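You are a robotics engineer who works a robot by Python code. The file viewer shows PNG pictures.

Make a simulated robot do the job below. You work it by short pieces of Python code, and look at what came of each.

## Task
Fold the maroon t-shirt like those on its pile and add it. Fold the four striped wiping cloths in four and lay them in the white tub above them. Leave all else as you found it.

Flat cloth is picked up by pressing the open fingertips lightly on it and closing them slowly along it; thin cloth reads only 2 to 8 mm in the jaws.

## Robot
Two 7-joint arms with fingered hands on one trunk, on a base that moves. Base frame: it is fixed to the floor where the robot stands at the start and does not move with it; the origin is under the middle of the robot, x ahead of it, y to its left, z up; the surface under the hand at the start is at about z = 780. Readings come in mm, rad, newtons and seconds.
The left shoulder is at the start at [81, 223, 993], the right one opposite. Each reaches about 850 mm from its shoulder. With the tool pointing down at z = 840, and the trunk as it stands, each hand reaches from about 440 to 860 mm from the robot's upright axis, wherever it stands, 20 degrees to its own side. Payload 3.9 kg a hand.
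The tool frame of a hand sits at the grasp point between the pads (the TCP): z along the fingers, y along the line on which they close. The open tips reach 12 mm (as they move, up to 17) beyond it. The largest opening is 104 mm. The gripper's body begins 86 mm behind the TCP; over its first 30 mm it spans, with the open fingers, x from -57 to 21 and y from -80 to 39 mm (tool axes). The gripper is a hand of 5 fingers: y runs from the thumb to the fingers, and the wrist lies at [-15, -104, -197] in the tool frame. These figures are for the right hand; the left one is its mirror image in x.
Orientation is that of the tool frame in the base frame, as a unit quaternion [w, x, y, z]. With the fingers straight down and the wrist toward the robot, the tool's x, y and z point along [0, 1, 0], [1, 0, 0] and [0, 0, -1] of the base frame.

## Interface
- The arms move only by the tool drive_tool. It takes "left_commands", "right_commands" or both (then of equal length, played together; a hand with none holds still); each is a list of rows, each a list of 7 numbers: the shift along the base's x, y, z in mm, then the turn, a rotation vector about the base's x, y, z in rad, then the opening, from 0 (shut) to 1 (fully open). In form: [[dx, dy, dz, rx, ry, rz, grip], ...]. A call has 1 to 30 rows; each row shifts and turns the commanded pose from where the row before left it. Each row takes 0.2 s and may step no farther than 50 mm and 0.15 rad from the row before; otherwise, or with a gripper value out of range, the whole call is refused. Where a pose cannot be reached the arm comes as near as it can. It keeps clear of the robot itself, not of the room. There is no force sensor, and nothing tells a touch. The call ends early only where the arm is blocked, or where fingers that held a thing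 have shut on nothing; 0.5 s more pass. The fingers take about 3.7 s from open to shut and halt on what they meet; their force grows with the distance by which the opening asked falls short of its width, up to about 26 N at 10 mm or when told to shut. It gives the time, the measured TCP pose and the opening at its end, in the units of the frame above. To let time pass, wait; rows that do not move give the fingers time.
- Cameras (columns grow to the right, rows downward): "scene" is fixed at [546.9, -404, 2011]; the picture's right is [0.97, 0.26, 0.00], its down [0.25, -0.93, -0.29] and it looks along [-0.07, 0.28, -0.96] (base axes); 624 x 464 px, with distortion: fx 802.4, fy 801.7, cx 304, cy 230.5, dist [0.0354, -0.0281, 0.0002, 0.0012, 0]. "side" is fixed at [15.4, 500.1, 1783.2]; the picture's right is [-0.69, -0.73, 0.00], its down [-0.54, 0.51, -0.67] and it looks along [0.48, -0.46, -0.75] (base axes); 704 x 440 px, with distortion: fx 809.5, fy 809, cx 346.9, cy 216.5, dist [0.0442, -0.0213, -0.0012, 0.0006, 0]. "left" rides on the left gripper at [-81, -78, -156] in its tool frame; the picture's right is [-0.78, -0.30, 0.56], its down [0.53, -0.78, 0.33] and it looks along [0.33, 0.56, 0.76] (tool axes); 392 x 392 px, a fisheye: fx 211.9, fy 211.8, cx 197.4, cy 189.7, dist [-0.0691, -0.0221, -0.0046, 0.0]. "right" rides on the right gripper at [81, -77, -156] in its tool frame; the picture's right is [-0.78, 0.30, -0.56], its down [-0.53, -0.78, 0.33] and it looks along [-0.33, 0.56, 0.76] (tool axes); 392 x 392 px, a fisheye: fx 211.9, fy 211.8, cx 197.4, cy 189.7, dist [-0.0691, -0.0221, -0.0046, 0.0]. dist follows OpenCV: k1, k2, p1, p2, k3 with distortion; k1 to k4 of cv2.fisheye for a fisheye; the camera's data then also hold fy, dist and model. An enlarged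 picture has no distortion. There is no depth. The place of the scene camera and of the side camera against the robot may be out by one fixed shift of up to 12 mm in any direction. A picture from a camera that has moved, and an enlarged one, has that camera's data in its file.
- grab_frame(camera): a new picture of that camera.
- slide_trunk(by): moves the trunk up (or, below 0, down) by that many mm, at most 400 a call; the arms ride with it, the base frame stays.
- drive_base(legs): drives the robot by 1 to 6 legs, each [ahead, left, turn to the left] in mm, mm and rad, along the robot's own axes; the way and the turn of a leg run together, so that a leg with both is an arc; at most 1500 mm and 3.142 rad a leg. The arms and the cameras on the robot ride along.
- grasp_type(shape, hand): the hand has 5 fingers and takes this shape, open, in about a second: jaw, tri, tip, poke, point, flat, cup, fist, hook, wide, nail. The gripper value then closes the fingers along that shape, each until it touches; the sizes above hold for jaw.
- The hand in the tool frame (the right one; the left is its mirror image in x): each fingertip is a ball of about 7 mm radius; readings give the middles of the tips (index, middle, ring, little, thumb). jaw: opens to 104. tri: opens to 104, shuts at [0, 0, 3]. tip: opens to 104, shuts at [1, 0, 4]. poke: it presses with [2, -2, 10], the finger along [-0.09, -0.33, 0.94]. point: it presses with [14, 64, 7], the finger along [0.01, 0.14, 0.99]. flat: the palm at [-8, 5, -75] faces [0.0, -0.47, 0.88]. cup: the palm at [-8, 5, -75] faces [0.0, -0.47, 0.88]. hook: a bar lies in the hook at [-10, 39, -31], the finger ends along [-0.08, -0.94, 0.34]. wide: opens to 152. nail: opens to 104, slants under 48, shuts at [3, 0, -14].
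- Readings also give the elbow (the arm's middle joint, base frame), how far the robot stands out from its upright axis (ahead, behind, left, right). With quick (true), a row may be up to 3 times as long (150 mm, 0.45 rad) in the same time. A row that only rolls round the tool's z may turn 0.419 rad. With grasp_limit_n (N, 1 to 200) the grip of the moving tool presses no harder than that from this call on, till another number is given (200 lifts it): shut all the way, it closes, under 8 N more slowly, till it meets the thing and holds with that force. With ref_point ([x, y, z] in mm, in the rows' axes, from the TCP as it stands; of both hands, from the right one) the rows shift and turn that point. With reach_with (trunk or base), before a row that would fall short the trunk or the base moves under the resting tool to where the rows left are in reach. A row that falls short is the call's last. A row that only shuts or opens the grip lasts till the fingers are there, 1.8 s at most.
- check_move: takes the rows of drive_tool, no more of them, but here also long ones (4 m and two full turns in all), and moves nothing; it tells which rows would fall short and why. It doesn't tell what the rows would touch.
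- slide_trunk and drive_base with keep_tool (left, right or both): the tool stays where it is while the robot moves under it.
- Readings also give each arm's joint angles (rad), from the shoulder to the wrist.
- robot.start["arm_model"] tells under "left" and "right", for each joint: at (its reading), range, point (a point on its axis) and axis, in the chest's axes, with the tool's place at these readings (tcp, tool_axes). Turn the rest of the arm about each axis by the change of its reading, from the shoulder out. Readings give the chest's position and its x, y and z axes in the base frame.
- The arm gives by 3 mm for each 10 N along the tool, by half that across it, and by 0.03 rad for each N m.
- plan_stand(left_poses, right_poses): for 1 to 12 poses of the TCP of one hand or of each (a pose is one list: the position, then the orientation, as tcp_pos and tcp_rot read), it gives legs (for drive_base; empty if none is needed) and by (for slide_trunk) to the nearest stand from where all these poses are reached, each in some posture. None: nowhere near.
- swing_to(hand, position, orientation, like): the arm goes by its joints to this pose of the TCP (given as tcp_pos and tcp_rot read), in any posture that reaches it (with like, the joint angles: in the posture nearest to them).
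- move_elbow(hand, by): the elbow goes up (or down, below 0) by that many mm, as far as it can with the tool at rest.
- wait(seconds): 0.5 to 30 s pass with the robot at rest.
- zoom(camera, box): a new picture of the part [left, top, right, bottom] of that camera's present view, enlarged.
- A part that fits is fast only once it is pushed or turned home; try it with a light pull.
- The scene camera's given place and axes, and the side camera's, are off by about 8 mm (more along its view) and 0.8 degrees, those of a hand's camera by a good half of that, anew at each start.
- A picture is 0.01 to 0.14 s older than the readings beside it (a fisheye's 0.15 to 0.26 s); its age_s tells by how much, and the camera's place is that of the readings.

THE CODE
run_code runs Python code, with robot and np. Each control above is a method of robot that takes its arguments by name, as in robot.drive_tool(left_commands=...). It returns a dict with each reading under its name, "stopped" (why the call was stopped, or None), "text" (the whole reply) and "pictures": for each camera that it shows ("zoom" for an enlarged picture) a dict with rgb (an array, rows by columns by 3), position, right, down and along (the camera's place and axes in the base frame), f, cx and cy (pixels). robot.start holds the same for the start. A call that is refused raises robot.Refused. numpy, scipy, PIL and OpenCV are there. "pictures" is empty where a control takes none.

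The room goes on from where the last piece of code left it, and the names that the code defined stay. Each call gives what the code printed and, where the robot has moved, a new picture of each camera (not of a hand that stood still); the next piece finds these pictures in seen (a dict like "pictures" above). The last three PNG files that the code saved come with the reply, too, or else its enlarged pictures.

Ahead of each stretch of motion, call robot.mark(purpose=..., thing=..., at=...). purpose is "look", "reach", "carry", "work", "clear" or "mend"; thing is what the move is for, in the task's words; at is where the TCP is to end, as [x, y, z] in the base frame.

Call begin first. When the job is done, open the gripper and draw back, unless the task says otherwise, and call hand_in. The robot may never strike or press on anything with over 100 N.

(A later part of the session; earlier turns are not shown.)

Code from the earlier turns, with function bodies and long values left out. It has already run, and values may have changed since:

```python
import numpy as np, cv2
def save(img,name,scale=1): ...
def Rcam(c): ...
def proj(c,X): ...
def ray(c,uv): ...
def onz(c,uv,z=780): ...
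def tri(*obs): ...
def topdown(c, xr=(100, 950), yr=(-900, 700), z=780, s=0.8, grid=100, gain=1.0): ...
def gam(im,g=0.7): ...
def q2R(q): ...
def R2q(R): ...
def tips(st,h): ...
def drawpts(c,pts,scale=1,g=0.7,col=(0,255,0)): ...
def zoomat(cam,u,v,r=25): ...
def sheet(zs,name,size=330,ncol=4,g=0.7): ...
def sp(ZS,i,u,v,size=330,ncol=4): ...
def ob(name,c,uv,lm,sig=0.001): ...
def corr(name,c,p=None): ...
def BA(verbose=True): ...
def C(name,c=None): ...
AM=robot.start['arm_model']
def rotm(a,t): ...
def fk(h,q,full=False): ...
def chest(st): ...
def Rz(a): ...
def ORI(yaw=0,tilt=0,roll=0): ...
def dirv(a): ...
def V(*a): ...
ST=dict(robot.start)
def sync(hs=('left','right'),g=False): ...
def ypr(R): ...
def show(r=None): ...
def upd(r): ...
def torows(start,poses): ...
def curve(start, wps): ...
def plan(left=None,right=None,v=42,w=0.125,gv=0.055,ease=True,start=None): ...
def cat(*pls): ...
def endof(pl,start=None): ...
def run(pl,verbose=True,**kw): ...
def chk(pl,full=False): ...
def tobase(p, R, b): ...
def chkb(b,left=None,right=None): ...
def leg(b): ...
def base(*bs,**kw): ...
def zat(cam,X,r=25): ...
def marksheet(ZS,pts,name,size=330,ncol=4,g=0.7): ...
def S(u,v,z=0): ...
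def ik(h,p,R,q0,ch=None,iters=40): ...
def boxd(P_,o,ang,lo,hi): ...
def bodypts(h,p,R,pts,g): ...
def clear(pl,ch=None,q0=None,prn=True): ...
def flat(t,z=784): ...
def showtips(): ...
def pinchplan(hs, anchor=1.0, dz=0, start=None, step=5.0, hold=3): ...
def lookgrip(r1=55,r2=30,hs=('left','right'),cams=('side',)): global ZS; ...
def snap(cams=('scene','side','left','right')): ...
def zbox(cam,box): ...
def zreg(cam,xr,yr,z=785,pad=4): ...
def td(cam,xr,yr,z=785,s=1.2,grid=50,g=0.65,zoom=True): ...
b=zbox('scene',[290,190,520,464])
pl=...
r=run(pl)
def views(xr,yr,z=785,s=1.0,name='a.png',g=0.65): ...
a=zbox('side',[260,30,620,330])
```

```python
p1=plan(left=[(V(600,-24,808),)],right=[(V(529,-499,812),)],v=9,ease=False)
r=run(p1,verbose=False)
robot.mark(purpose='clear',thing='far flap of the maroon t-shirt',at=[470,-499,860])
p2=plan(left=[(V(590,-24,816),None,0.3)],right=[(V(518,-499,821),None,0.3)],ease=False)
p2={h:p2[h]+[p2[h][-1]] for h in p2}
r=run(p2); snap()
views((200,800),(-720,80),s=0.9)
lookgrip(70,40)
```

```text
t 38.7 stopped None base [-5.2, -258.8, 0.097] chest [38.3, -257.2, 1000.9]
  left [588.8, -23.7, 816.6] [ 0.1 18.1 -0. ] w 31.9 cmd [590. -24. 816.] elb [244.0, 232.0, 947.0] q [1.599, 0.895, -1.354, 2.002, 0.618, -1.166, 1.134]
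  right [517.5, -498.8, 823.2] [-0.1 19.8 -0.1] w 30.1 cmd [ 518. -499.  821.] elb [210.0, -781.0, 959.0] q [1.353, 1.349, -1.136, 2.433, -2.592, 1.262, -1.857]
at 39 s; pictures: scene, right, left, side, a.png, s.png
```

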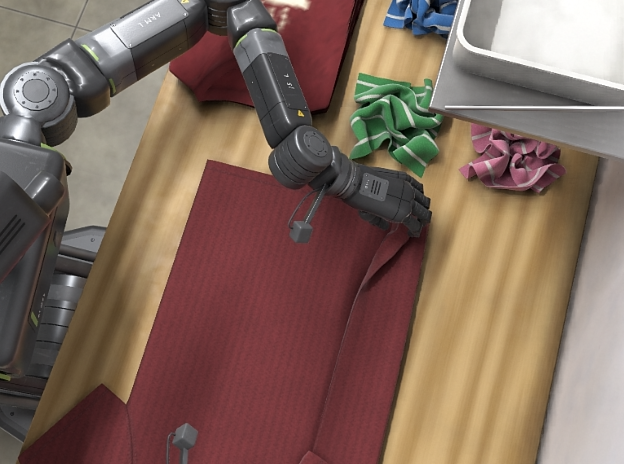

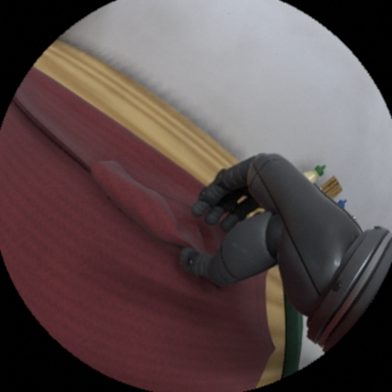

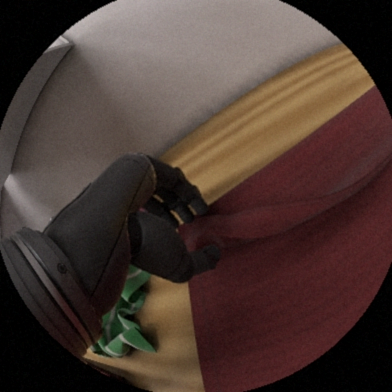

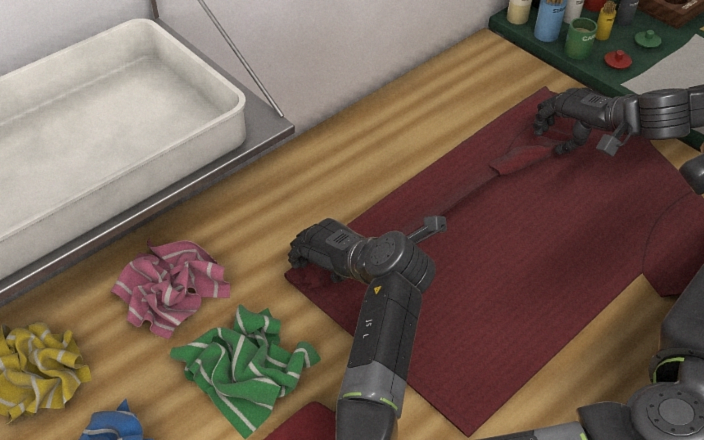

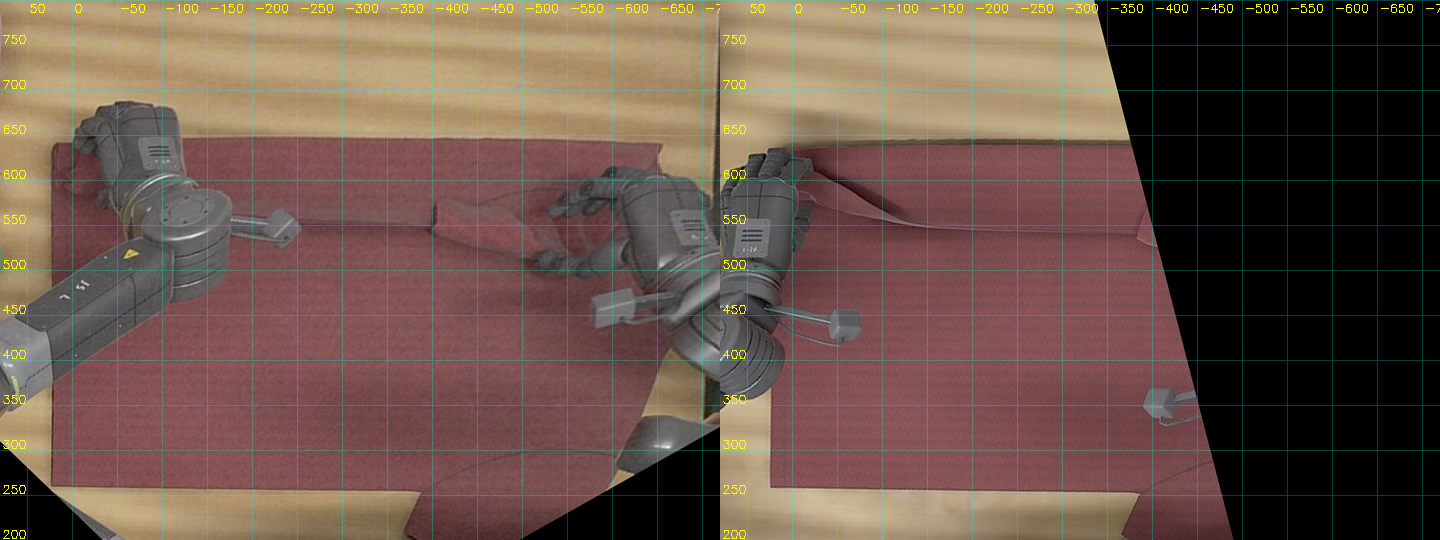

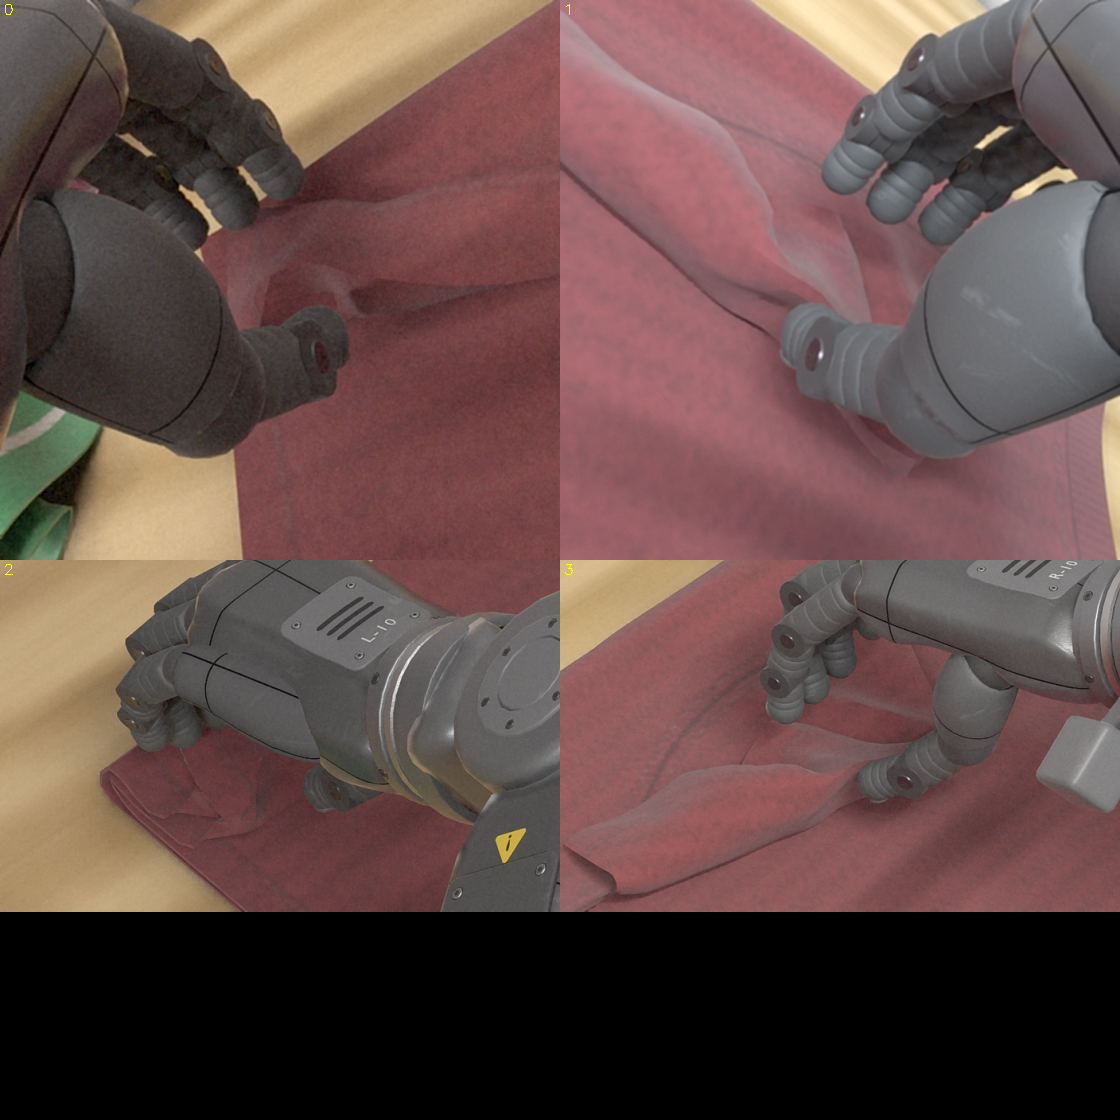

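```python
def tipoff(h,g,which='f'):
    o=7.5+52*g; m=1 if h=='right' else -1
    return V(-2*m,o,4.2) if which=='f' else V(0,-o-1,3.2)
def byf(h,X,R,g,which='f'): return (np.asarray(X,float)-R@tipoff(h,g,which),R,g)
robot.mark(purpose='work',thing='smooth the far flap of the maroon t-shirt',at=[420,-505,800])
RL=ORI(0,-12); RR=ORI(0,-12)
pl=plan(left=[byf('left',(622,-22,814),ORI(0,-8),0.45),byf('left',(618,-22,795.5),RL,0.5),byf('left',(560,-22,794.5),RL,0.5),byf('left',(515,-22,794.5),RL,0.5),byf('left',(490,-22,850),RL,0.5)],
        right=[byf('right',(575,-478,822),ORI(0,-8),0.45),byf('right',(580,-470,797.5),RR,0.5),byf('right',(500,-485,795.5),RR,0.5),byf('right',(425,-495,794.5),RR,0.5),byf('right',(420,-495,850),ORI(0,-16),0.5)],v=[20,10,16,16,25])
clear(pl); print(chk(pl)[:150])
```

```text
left shelf,tub,wall,table,-ep,-er min [ 48.88  87.   219.35  95.05  -0.16  -0.  ] at [ 4  4  4  0  9 10] of 20 q [ 1.82  0.93 -1.28  2.08  1.33 -1.6   1.02]
right shelf,tub,wall,table,-ep,-er min [420.4  469.41 243.8   98.51  -0.23  -0.  ] at [ 6  6  6  0  5 15] of 20 q [ 1.63  1.28 -0.97  2.4  -1.64  1.75 -1.98]
every row is in reach
left fingertips at the last pose, as now bent (base frame): [[478.0, -29.0, 853.0], [477.0, -12.0, 853.0], [479.0, 4.0, 857.0],
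at 39 s; pictures: scene, side
```

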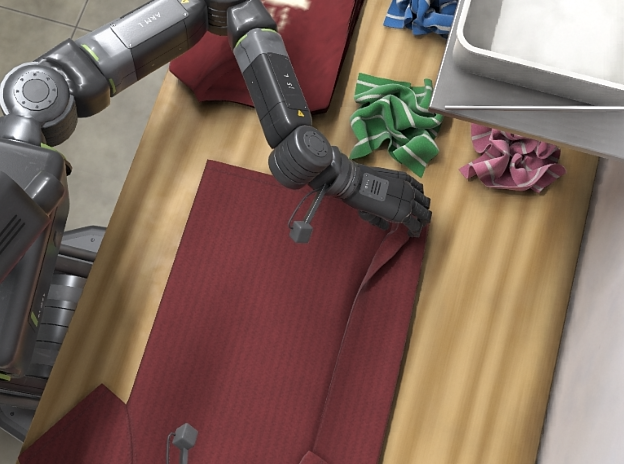

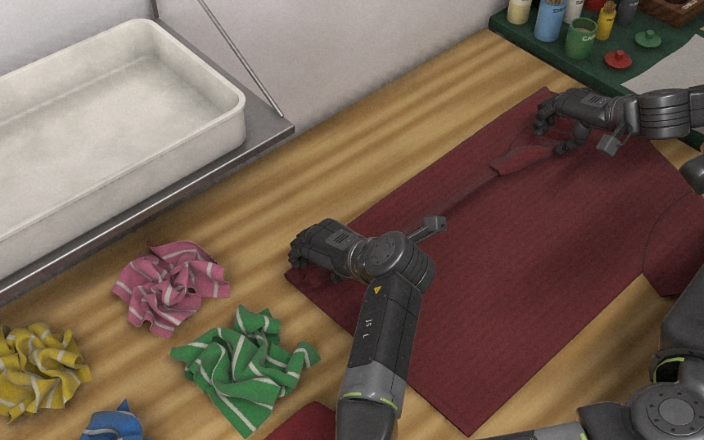

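```python
def part(pl,a,b=None): return {h:pl[h][a:b] for h in pl}
print([(i,(p+R@tipoff('right',g)).round()) for i,(p,R,g) in enumerate(pl['right'])])
k=12
r=run(part(pl,0,k)); snap()
views((200,800),(-720,80),s=0.9)
lookgrip(70,40)
```

```text
[(0, array([ 547., -497.,  827.])), (1, array([ 558., -491.,  828.])), (2, array([ 567., -485.,  827.])), (3, array([ 573., -480.,  824.])), (4, array([ 576., -476.,  819.])), (5, array([ 579., -472.,  806.])), (6, array([ 580., -470.,  797.])), (7, array([ 574., -471.,  797.])), (8, array([ 560., -474.,  796.])), (9, array([ 541., -478.,  796.])), (10, array([ 521., -481.,  796.])), (11, array([ 502., -485.,  796.])), (12, array([ 485., -487.,  795.])), (13, array([ 466., -490.,  795.])), (14, array([ 447., -492.,  795.])), (15, array([ 432., -494.,  795.])), (16, array([ 425., -495.,  795.])), (17, array([ 422., -495.,  806.])), (18, array([ 420., -495.,  835.])), (19, array([ 420., -495.,  850.]))]
t 41.7 stopped None base [-5.2, -258.8, 0.097] chest [38.4, -257.2, 1001.7]
  left [528.1, -23.3, 805.8] [  0.1 -12.1   0.1] w 51.1 cmd [529.6 -24.  805.6] elb [268.0, 216.0, 971.0] q [1.714, 0.817, -1.335, 1.843, 1.196, -1.471, 0.906]
  right [469.8, -482.4, 808.1] [  0. -12.   0.] w 51.1 cmd [ 470.4 -482.6  806.6] elb [263.0, -755.0, 955.0] q [1.494, 1.171, -1.073, 2.236, -1.946, 1.602, -2.061]
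at 42 s; pictures: scene, right, left, side, a.png, s.png
```

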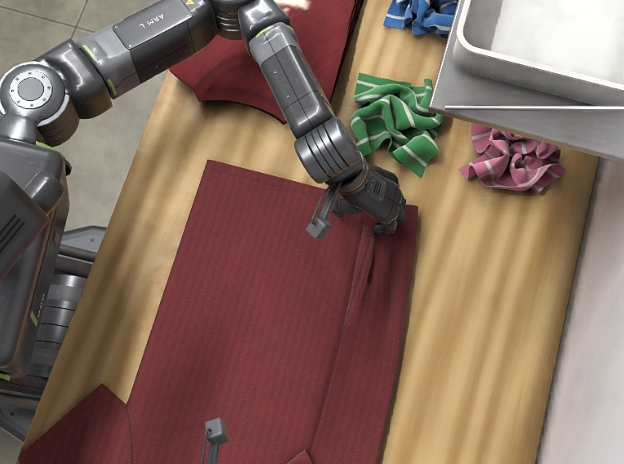

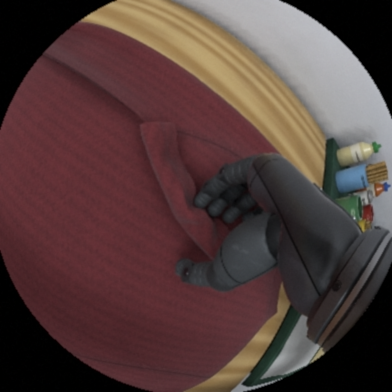

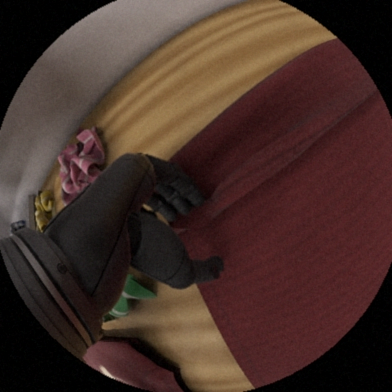

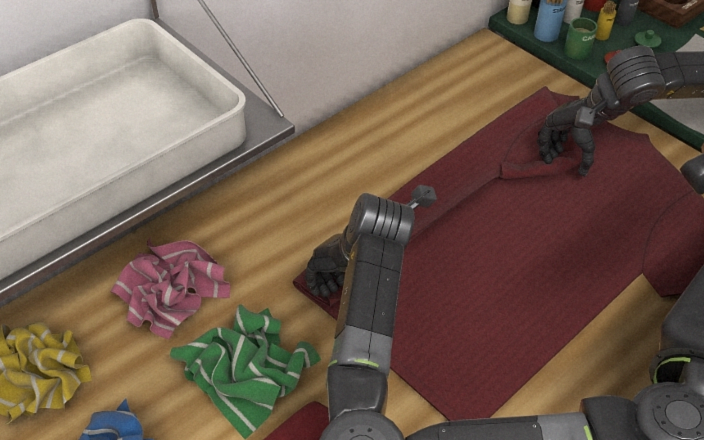

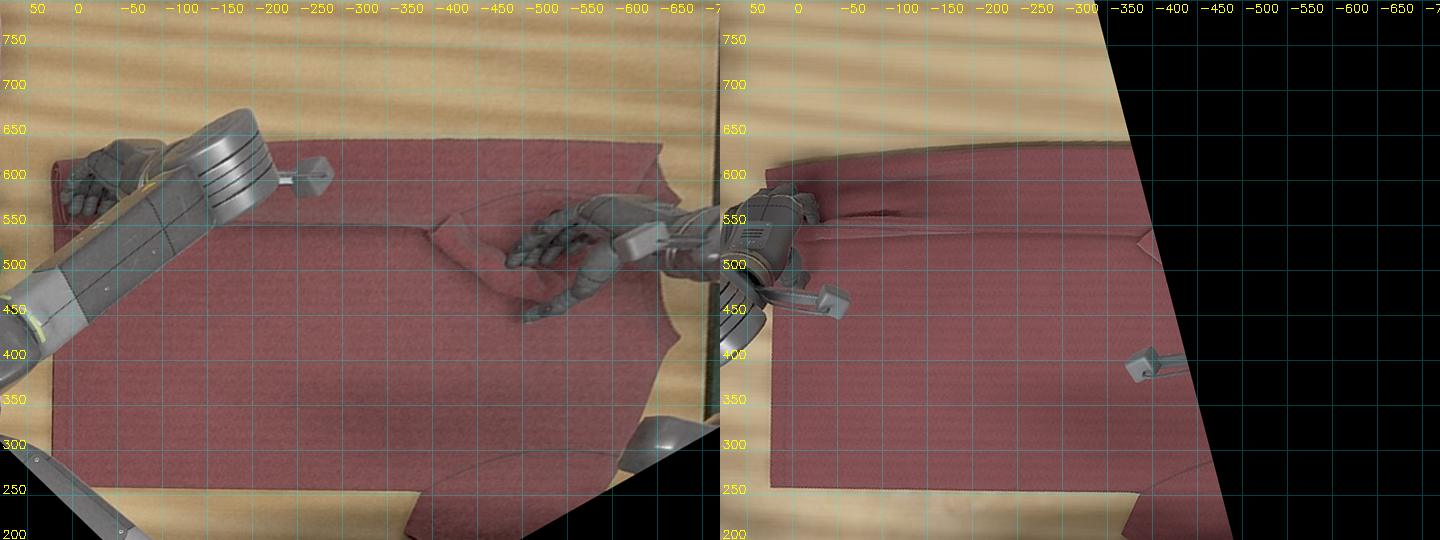

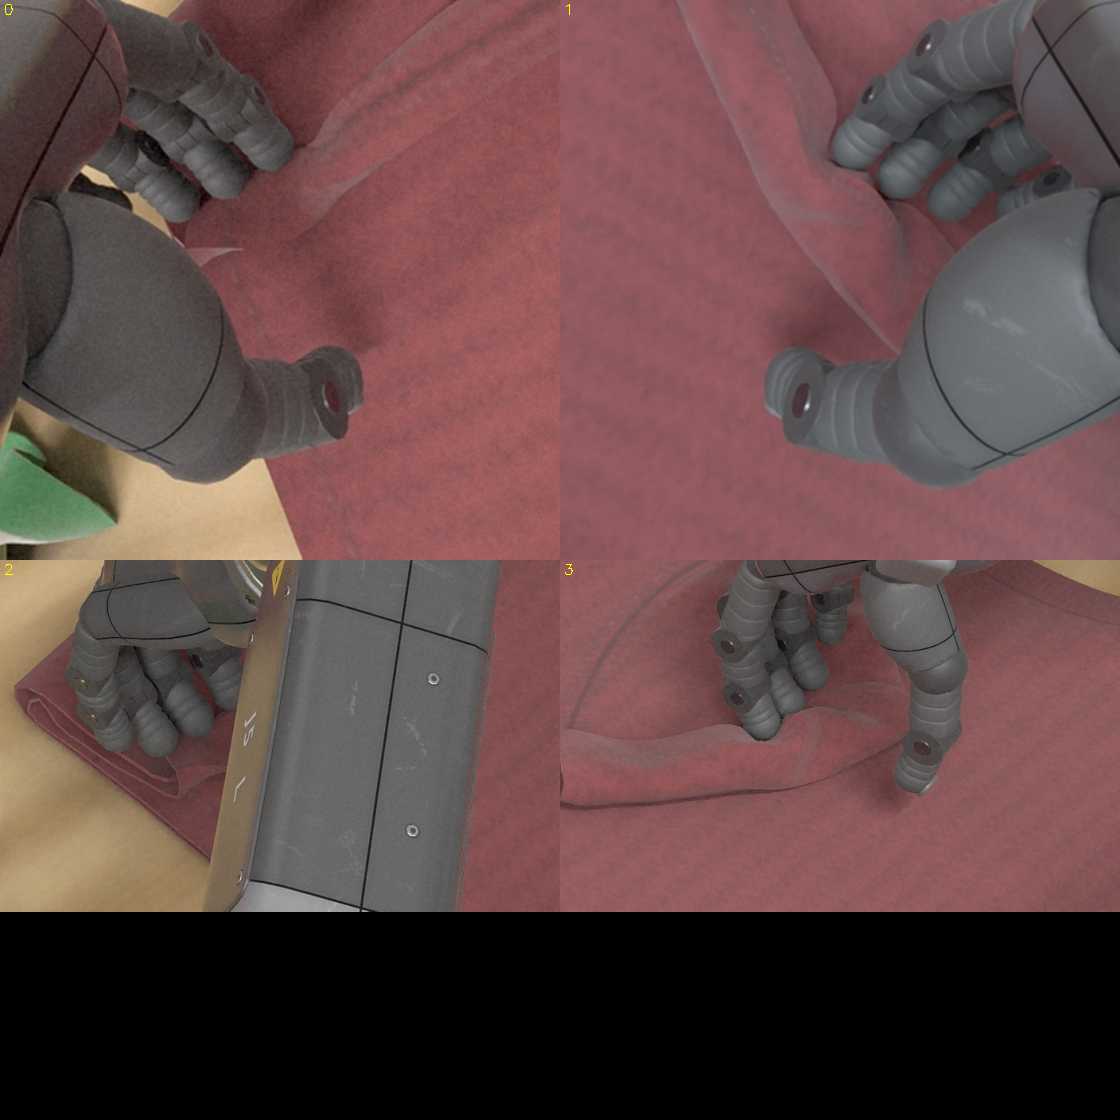

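```python
pl=plan(left=[byf('left',(562,-22,798.5),RL,0.5),byf('left',(530,-22,797.5),RL,0.5),byf('left',(505,-22,797),RL,0.5)],
        right=[byf('right',(490,-487,795.5),RR,0.5),byf('right',(450,-493,794.5),RR,0.5),byf('right',(415,-497,794.5),RR,0.5)],v=[12,16,16],ease=False)
r=run(pl); snap()
views((200,800),(-720,80),s=0.9)
lookgrip(70,40)
```

```text
t 43.3 stopped None base [-5.2, -258.8, 0.097] chest [37.1, -257.3, 1003.0]
  left [471.5, -23.6, 808.3] [  0.1 -12.1   0.1] w 51.1 cmd [473.1 -24.  808.1] elb [239.0, 238.0, 975.0] q [1.709, 0.923, -1.332, 2.063, 1.208, -1.506, 1.018]
  right [388.4, -494.2, 807.5] [  0. -12.   0.] w 51.1 cmd [ 383.1 -495.   805.6] elb [207.0, -783.0, 973.0] q [1.45, 1.367, -1.035, 2.512, -1.885, 1.576, -1.948]
at 44 s; pictures: scene, right, left, side, a.png, s.png
```

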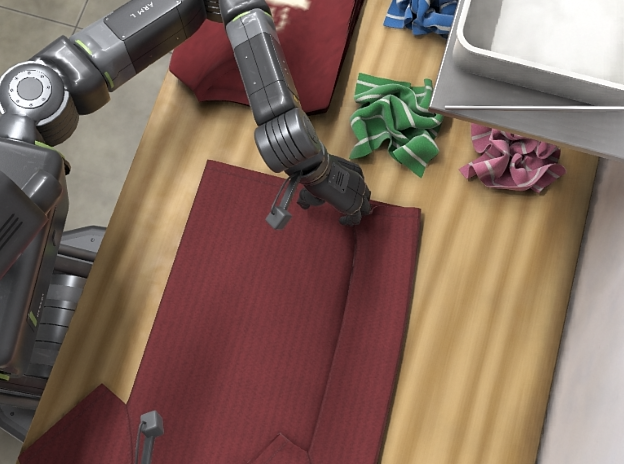

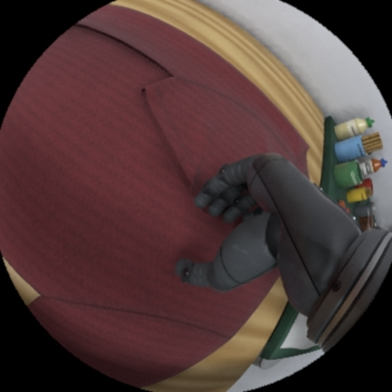

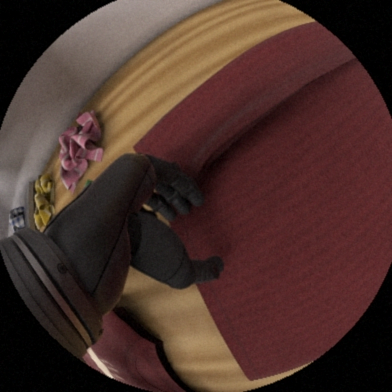

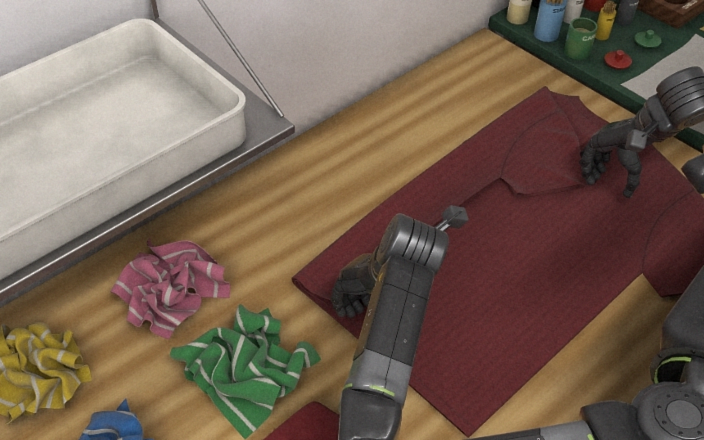

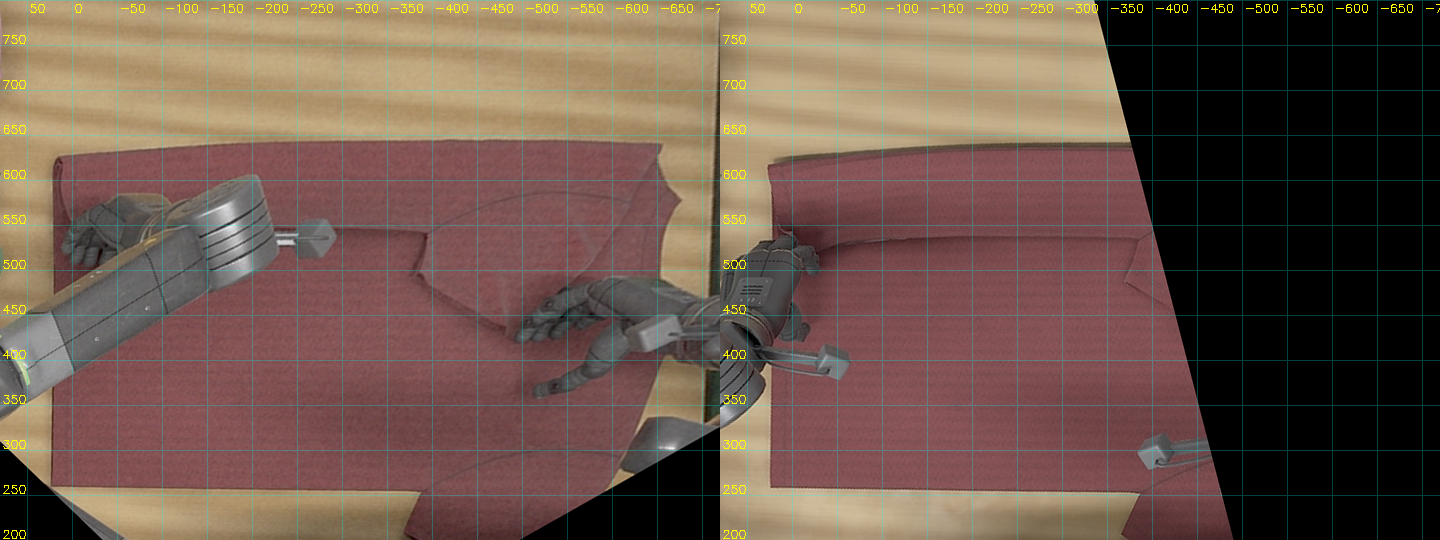

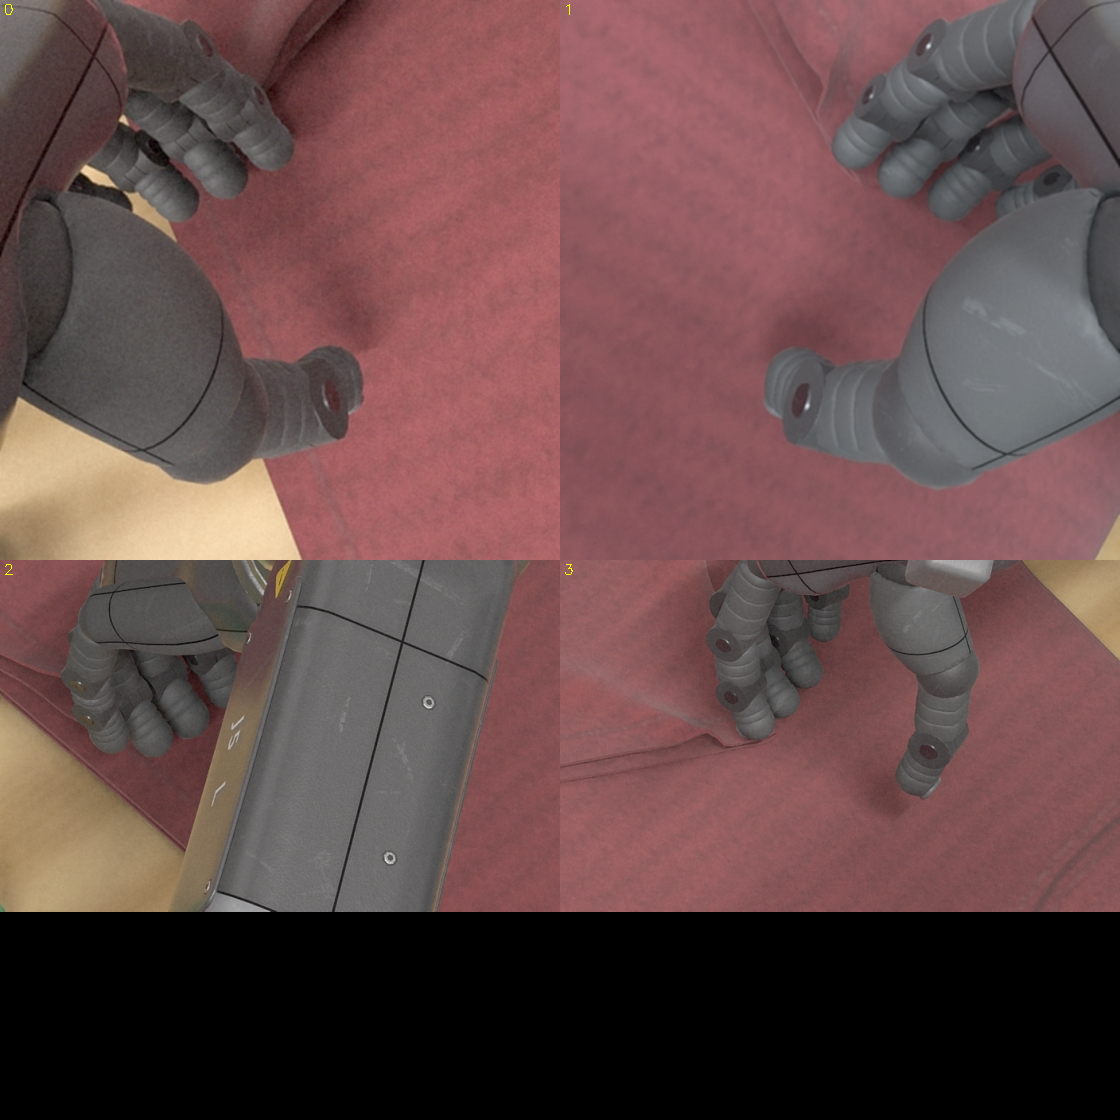

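```python
robot.mark(purpose='mend',thing='far fold of the maroon t-shirt at the hem',at=[548,-30,806])
pl=plan(left=[byf('left',(520,-26,812),RL,0.5),byf('left',(543,-28,806),RL,0.5),byf('left',(546,-28,794),RL,0.5),byf('left',(586,-28,794.5),RL,0.5),byf('left',(588,-28,825),RL,0.5)],
        right=[(V(392,-494,822),),(V(400,-492,835),),(V(405,-490,845),),(V(415,-488,860),),(V(425,-485,875),)],v=[14,14,8,12,18],ease=False)
r=run(pl); snap()
views((200,800),(-720,80),s=0.9)
```

```text
t 46.0 stopped None base [-5.2, -258.8, 0.097] chest [37.6, -257.3, 1003.1]
  left [554.3, -29.8, 836.4] [  0.1 -12.1   0.1] w 51.1 cmd [556.1 -30.  836.1] elb [286.0, 199.0, 987.0] q [1.773, 0.738, -1.323, 1.714, 1.236, -1.504, 0.85]
  right [430.0, -484.7, 877.4] [  0.1 -12.    0. ] w 51.1 cmd [ 425. -485.  875.] elb [258.0, -760.0, 984.0] q [1.663, 1.201, -0.99, 2.318, -1.728, 1.759, -2.012]
at 46 s; pictures: scene, right, left, side, a.png
```

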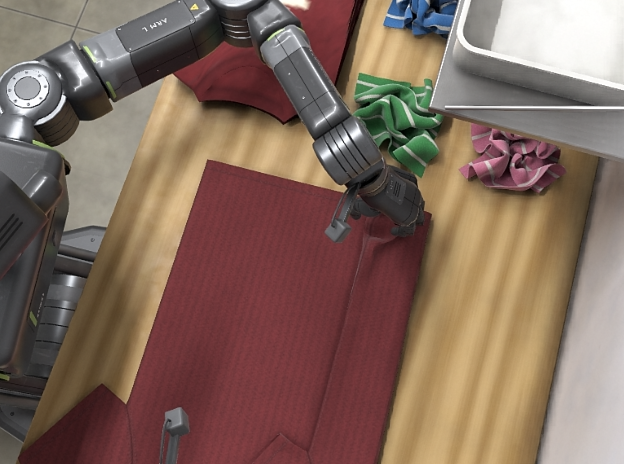

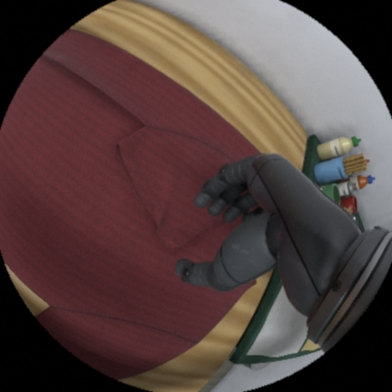

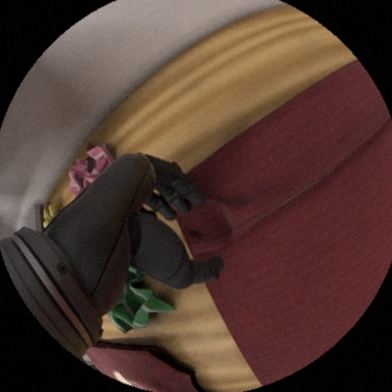

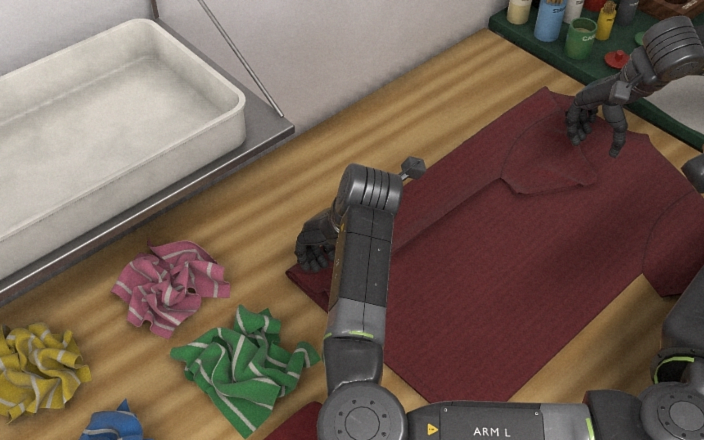

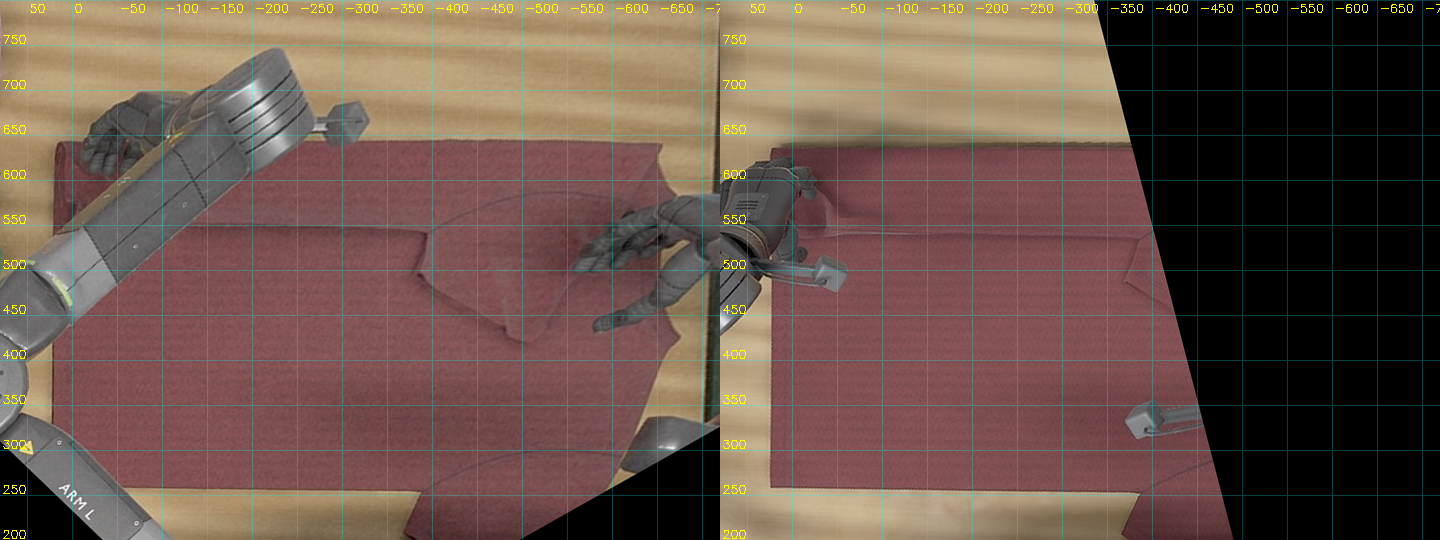

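```python
zr=zbox('right',[0,0,392,392]); zr['rgb']=gam(zr['rgb'],0.65)
a=topdown(C('right',zr),xr=(50,450),yr=(-720,-280),z=783,s=1.5,grid=50)
b=td('scene',(50,450),(-560,-280),783,1.5)
save(np.hstack([a,b]),'a.png')
def chest_at(b):
    b0=ST['robot x, y, heading']; cp,cR=chest(ST); M=rotm([0,0,1],b[2]-b0[2])
    return M@(cp-V(b0[0],b0[1],0))+V(b[0],b[1],0),M@cR
def reach(b,h,poses,q=None):
    q=ST[h+'_joint angles'] if q is None else q; ch=chest_at(b); o=[]
    for p,R in poses:
        q,ep,er,pts=ik(h,np.asarray(p,float),R,q,ch,80); rg=np.array(AM[h]['range']); m=np.minimum(q-rg[:,0],rg[:,1]-q)
        o.append(f"{ep:.0f}/{er:.2f} j{m.argmin()+1}:{m.min():.2f}")
    return o
for b in [(-250,-255,0.097),(-265,-255,0.097),(-265,-225,0.097),(-245,-235,0.05)]:
    print(b,reach(b,'right',[((172,-480,791),ORI(-10,2)),((200,-485,791),ORI(-10,2)),((360,-490,930),ORI(-5,0)),((520,-490,810),ORI(0,-10)),((625,-490,805),ORI(0,20))]))
```

```text
(-250, -255, 0.097) ['27/0.08 j4:0.00', '0/0.00 j4:0.01', '0/0.00 j6:0.35', '0/0.00 j7:0.17', '0/0.00 j7:0.26']
(-265, -255, 0.097) ['10/0.03 j4:0.00', '0/0.00 j4:0.07', '0/0.00 j6:0.37', '0/0.00 j7:0.08', '0/0.00 j7:0.09']
(-265, -225, 0.097) ['8/0.02 j4:0.00', '0/0.00 j4:0.08', '0/0.00 j6:0.39', '0/0.00 j7:0.01', '0/0.00 j7:0.00']
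(-245, -235, 0.05) ['20/0.06 j4:0.00', '0/0.00 j4:0.04', '0/0.00 j6:0.37', '0/0.00 j7:0.11', '0/0.00 j7:0.16']
at 46 s; pictures: a.png
```

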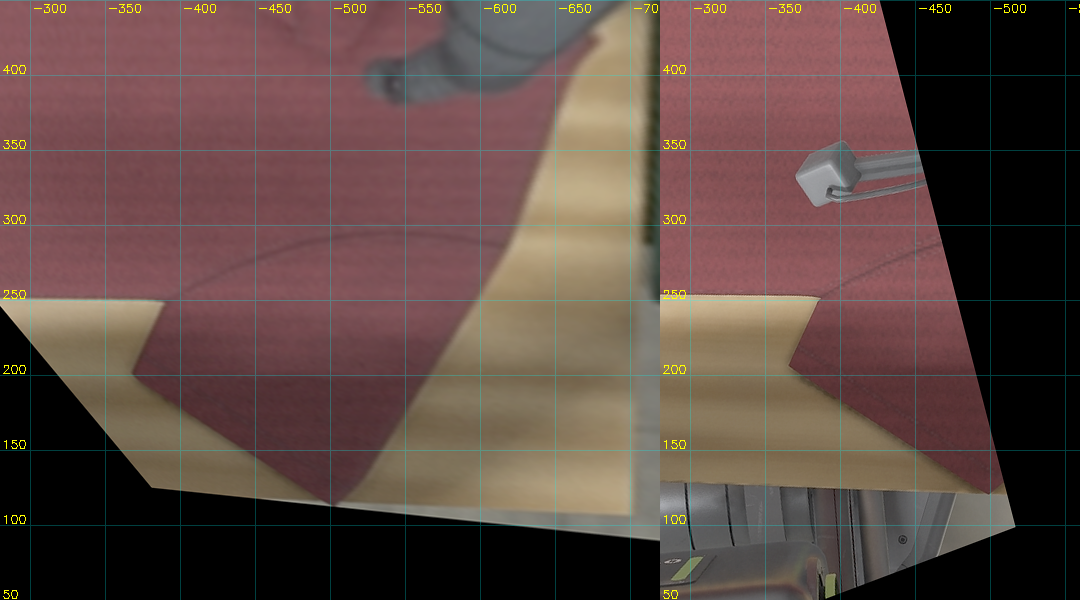

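```python
robot.mark(purpose='reach',thing='near hem corner and near sleeve of the maroon t-shirt',at=[178,-497,791])
r=base((-282,-258,0.097))
gL=V(266+33,-14,0); gR=V(178,-496,0)
pl=plan(left=[(gL+V(0,0,812),ORI(-3,2.2),0.5)],right=[(gR+V(0,0,812),ORI(-3,2.2),0.58)],v=20)
clear(pl); t=chk(pl); print(t[:100])
if t.startswith('every') and not r['stopped']:
    r=run(pl); snap(); showtips()
    tl=tips(ST,'left'); tr=tips(ST,'right')
    ZS=[zat('left',ST['left_tcp_pos'],80),zat('right',ST['right_tcp_pos'],80)]
    marksheet(ZS,list(flat(tl,784))+list(flat(tr,784)),'s.png',size=600,ncol=2,g=0.6)
```

```text
t 48.4 stopped None base [-280.3, -261.7, 0.094] chest [-238.5, -256.5, 1003.2]
  left [278.5, -29.8, 837.0] [  0.  -12.    0.2] w 51.1 cmd [278.5 -29.8 837. ] elb [11.0, 199.0, 987.0] q [1.775, 0.74, -1.323, 1.716, 1.236, -1.504, 0.85]
  right [153.3, -484.2, 877.7] [ -0.1 -12.   -0. ] w 51.1 cmd [ 153.3 -484.2  877.7] elb [-18.0, -760.0, 984.0] q [1.663, 1.199, -0.99, 2.32, -1.73, 1.759, -2.011]
left shelf,tub,wall,table,-ep,-er min [310.5  331.11 517.93 104.7   -0.16  -0.  ] at [0 0 4 4 0 0] of 5 q [ 1.67  0.85 -1.34  1.84  1.   -1.25  0.87]
right shelf,tub,wall,table,-ep,-er min [621.78 661.64 620.18 104.7   -0.01  -0.  ] at [0 0 4 4 3 3] of 5 q [ 1.44  1.33 -1.11  2.46 -2.21  1.48 -1.89]
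every row is in reach
left fingertips at the last pose, as now bent (base frame): [[332.0, -22.0, 80
t 49.9 stopped None base [-280.4, -261.7, 0.094] chest [-238.5, -256.4, 1003.1]
  left [298.9, -13.9, 811.9] [-3.2  2.1  0.1] w 51.1 cmd [299. -14. 812.] elb [-20.0, 225.0, 963.0] q [1.663, 0.859, -1.326, 1.85, 0.997, -1.257, 0.867]
  right [178.7, -495.6, 812.0] [-2.8  2.4  0.2] w 59.8 cmd [ 178. -496.  812.] elb [-61.0, -779.0, 967.0] q [1.431, 1.335, -1.096, 2.47, -2.204, 1.471, -1.894]
  left [[-6.3, 32.7, 4.4], [11.0, 33.5, 4.6], [28.3, 32.8, -0.1], [43.2, 36.1, -11.8], [-0.2, -32.6, 2.8]] z [808.7 808.5 813.2 825.1 807.9]
  right [[5.6, 36.2, 4.1], [-10.2, 36.4, 4.0], [-27.9, 38.1, 0.3], [-43.4, 40.5, -12.1], [0.6, -38.2, 3.5]] z [809.5 809.5 813.2 825.6 806.9]
at 50 s; pictures: scene, right, left, side, s.png
```

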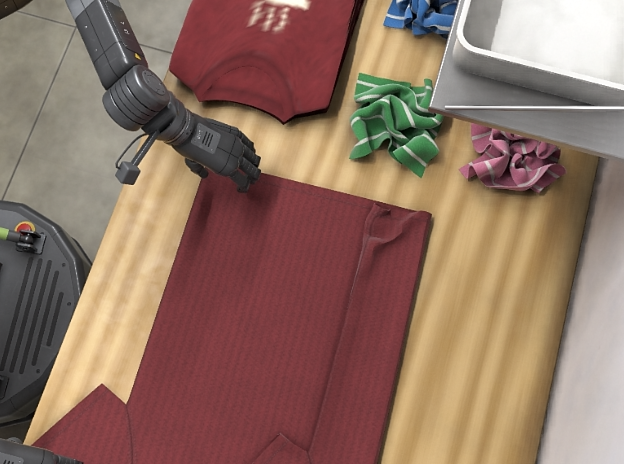

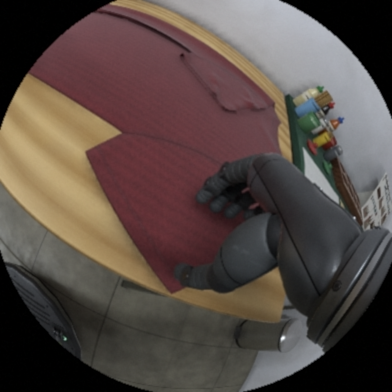

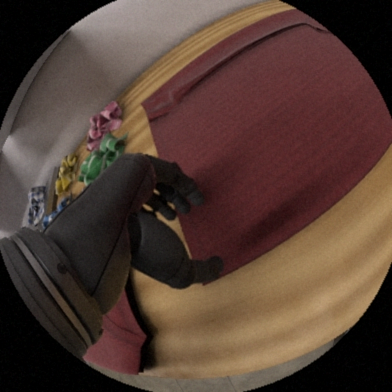

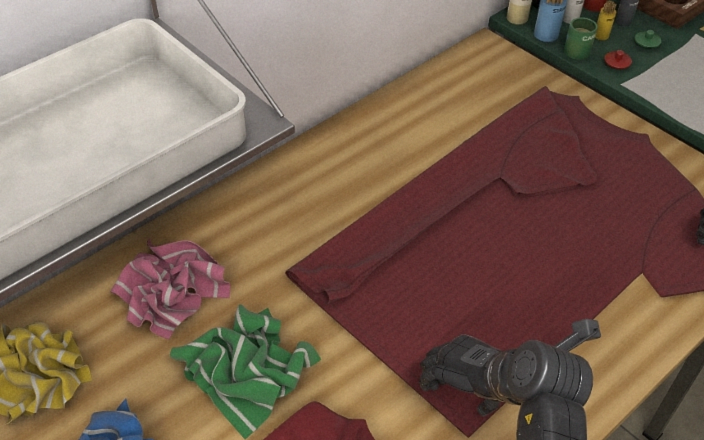

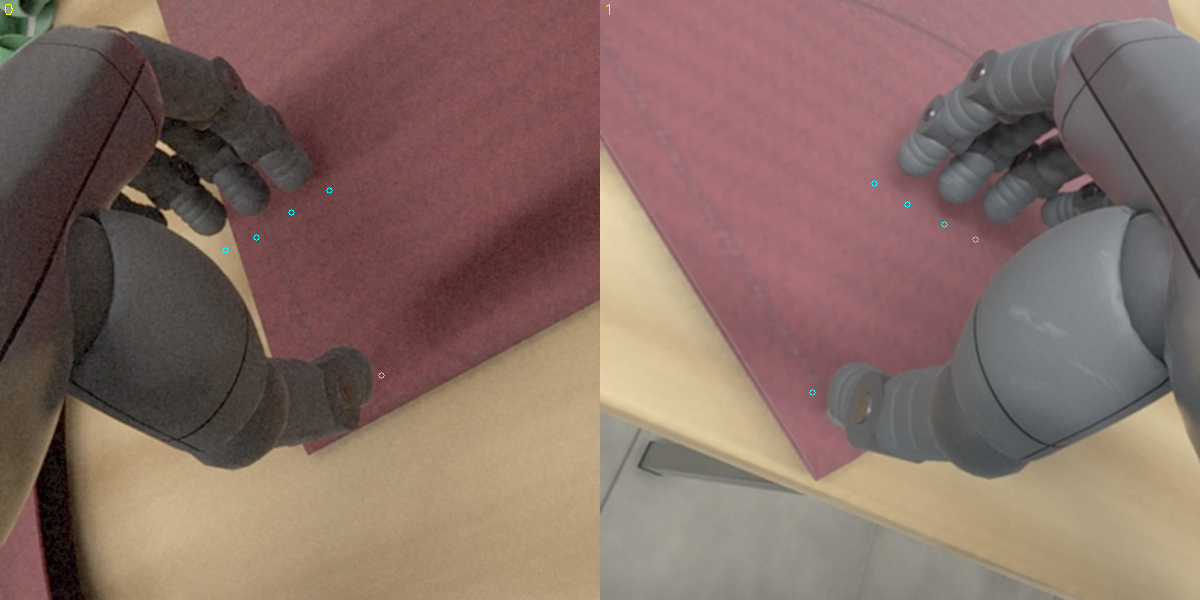

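```python
p1=plan(left=[(V(297,-14,798),),(V(297,-14,790.3),)],right=[(V(177,-496,798),ORI(-3,1.5)),(V(177,-496,790.3),)],v=[14,5],ease=False)
p2=pinchplan(['left','right'],-1.0,start=endof(p1))
robot.mark(purpose='work',thing='fold the near side of the maroon t-shirt',at=[503,-492,812])
r=run(cat(p1,part(p2,0,7)),grasp_limit_n=15); snap(); showtips()
lookgrip(70,30)
```

```text
t 52.4 stopped None base [-280.4, -261.7, 0.094] chest [-239.1, -256.5, 1003.2]
  left [310.1, -14.9, 792.0] [-3.2  2.4 -0. ] w 20.8 cmd [309.9 -14.7 790.3] elb [-15.0, 220.0, 953.0] q [1.623, 0.834, -1.335, 1.805, 0.958, -1.213, 0.86]
  right [193.2, -496.4, 791.5] [-2.8  1.8  0. ] w 25.1 cmd [ 192.1 -496.8  790.3] elb [-55.0, -776.0, 958.0] q [1.384, 1.307, -1.126, 2.412, -2.265, 1.431, -1.906]
  left [[-5.3, 13.7, 2.8], [11.5, 16.8, 3.2], [26.9, 13.1, -0.2], [43.6, 15.6, -11.6], [0.0, -11.5, 0.7]] z [789.8 789.5 792.7 804.2 790.8]
  right [[6.3, 16.2, 3.0], [-11.5, 20.1, 2.4], [-28.4, 17.9, 1.0], [-43.7, 20.1, -11.6], [0.4, -7.9, 0.0]] z [789.  789.7 791.  803.7 791.3]
at 53 s; pictures: scene, right, left, side, s.png
```

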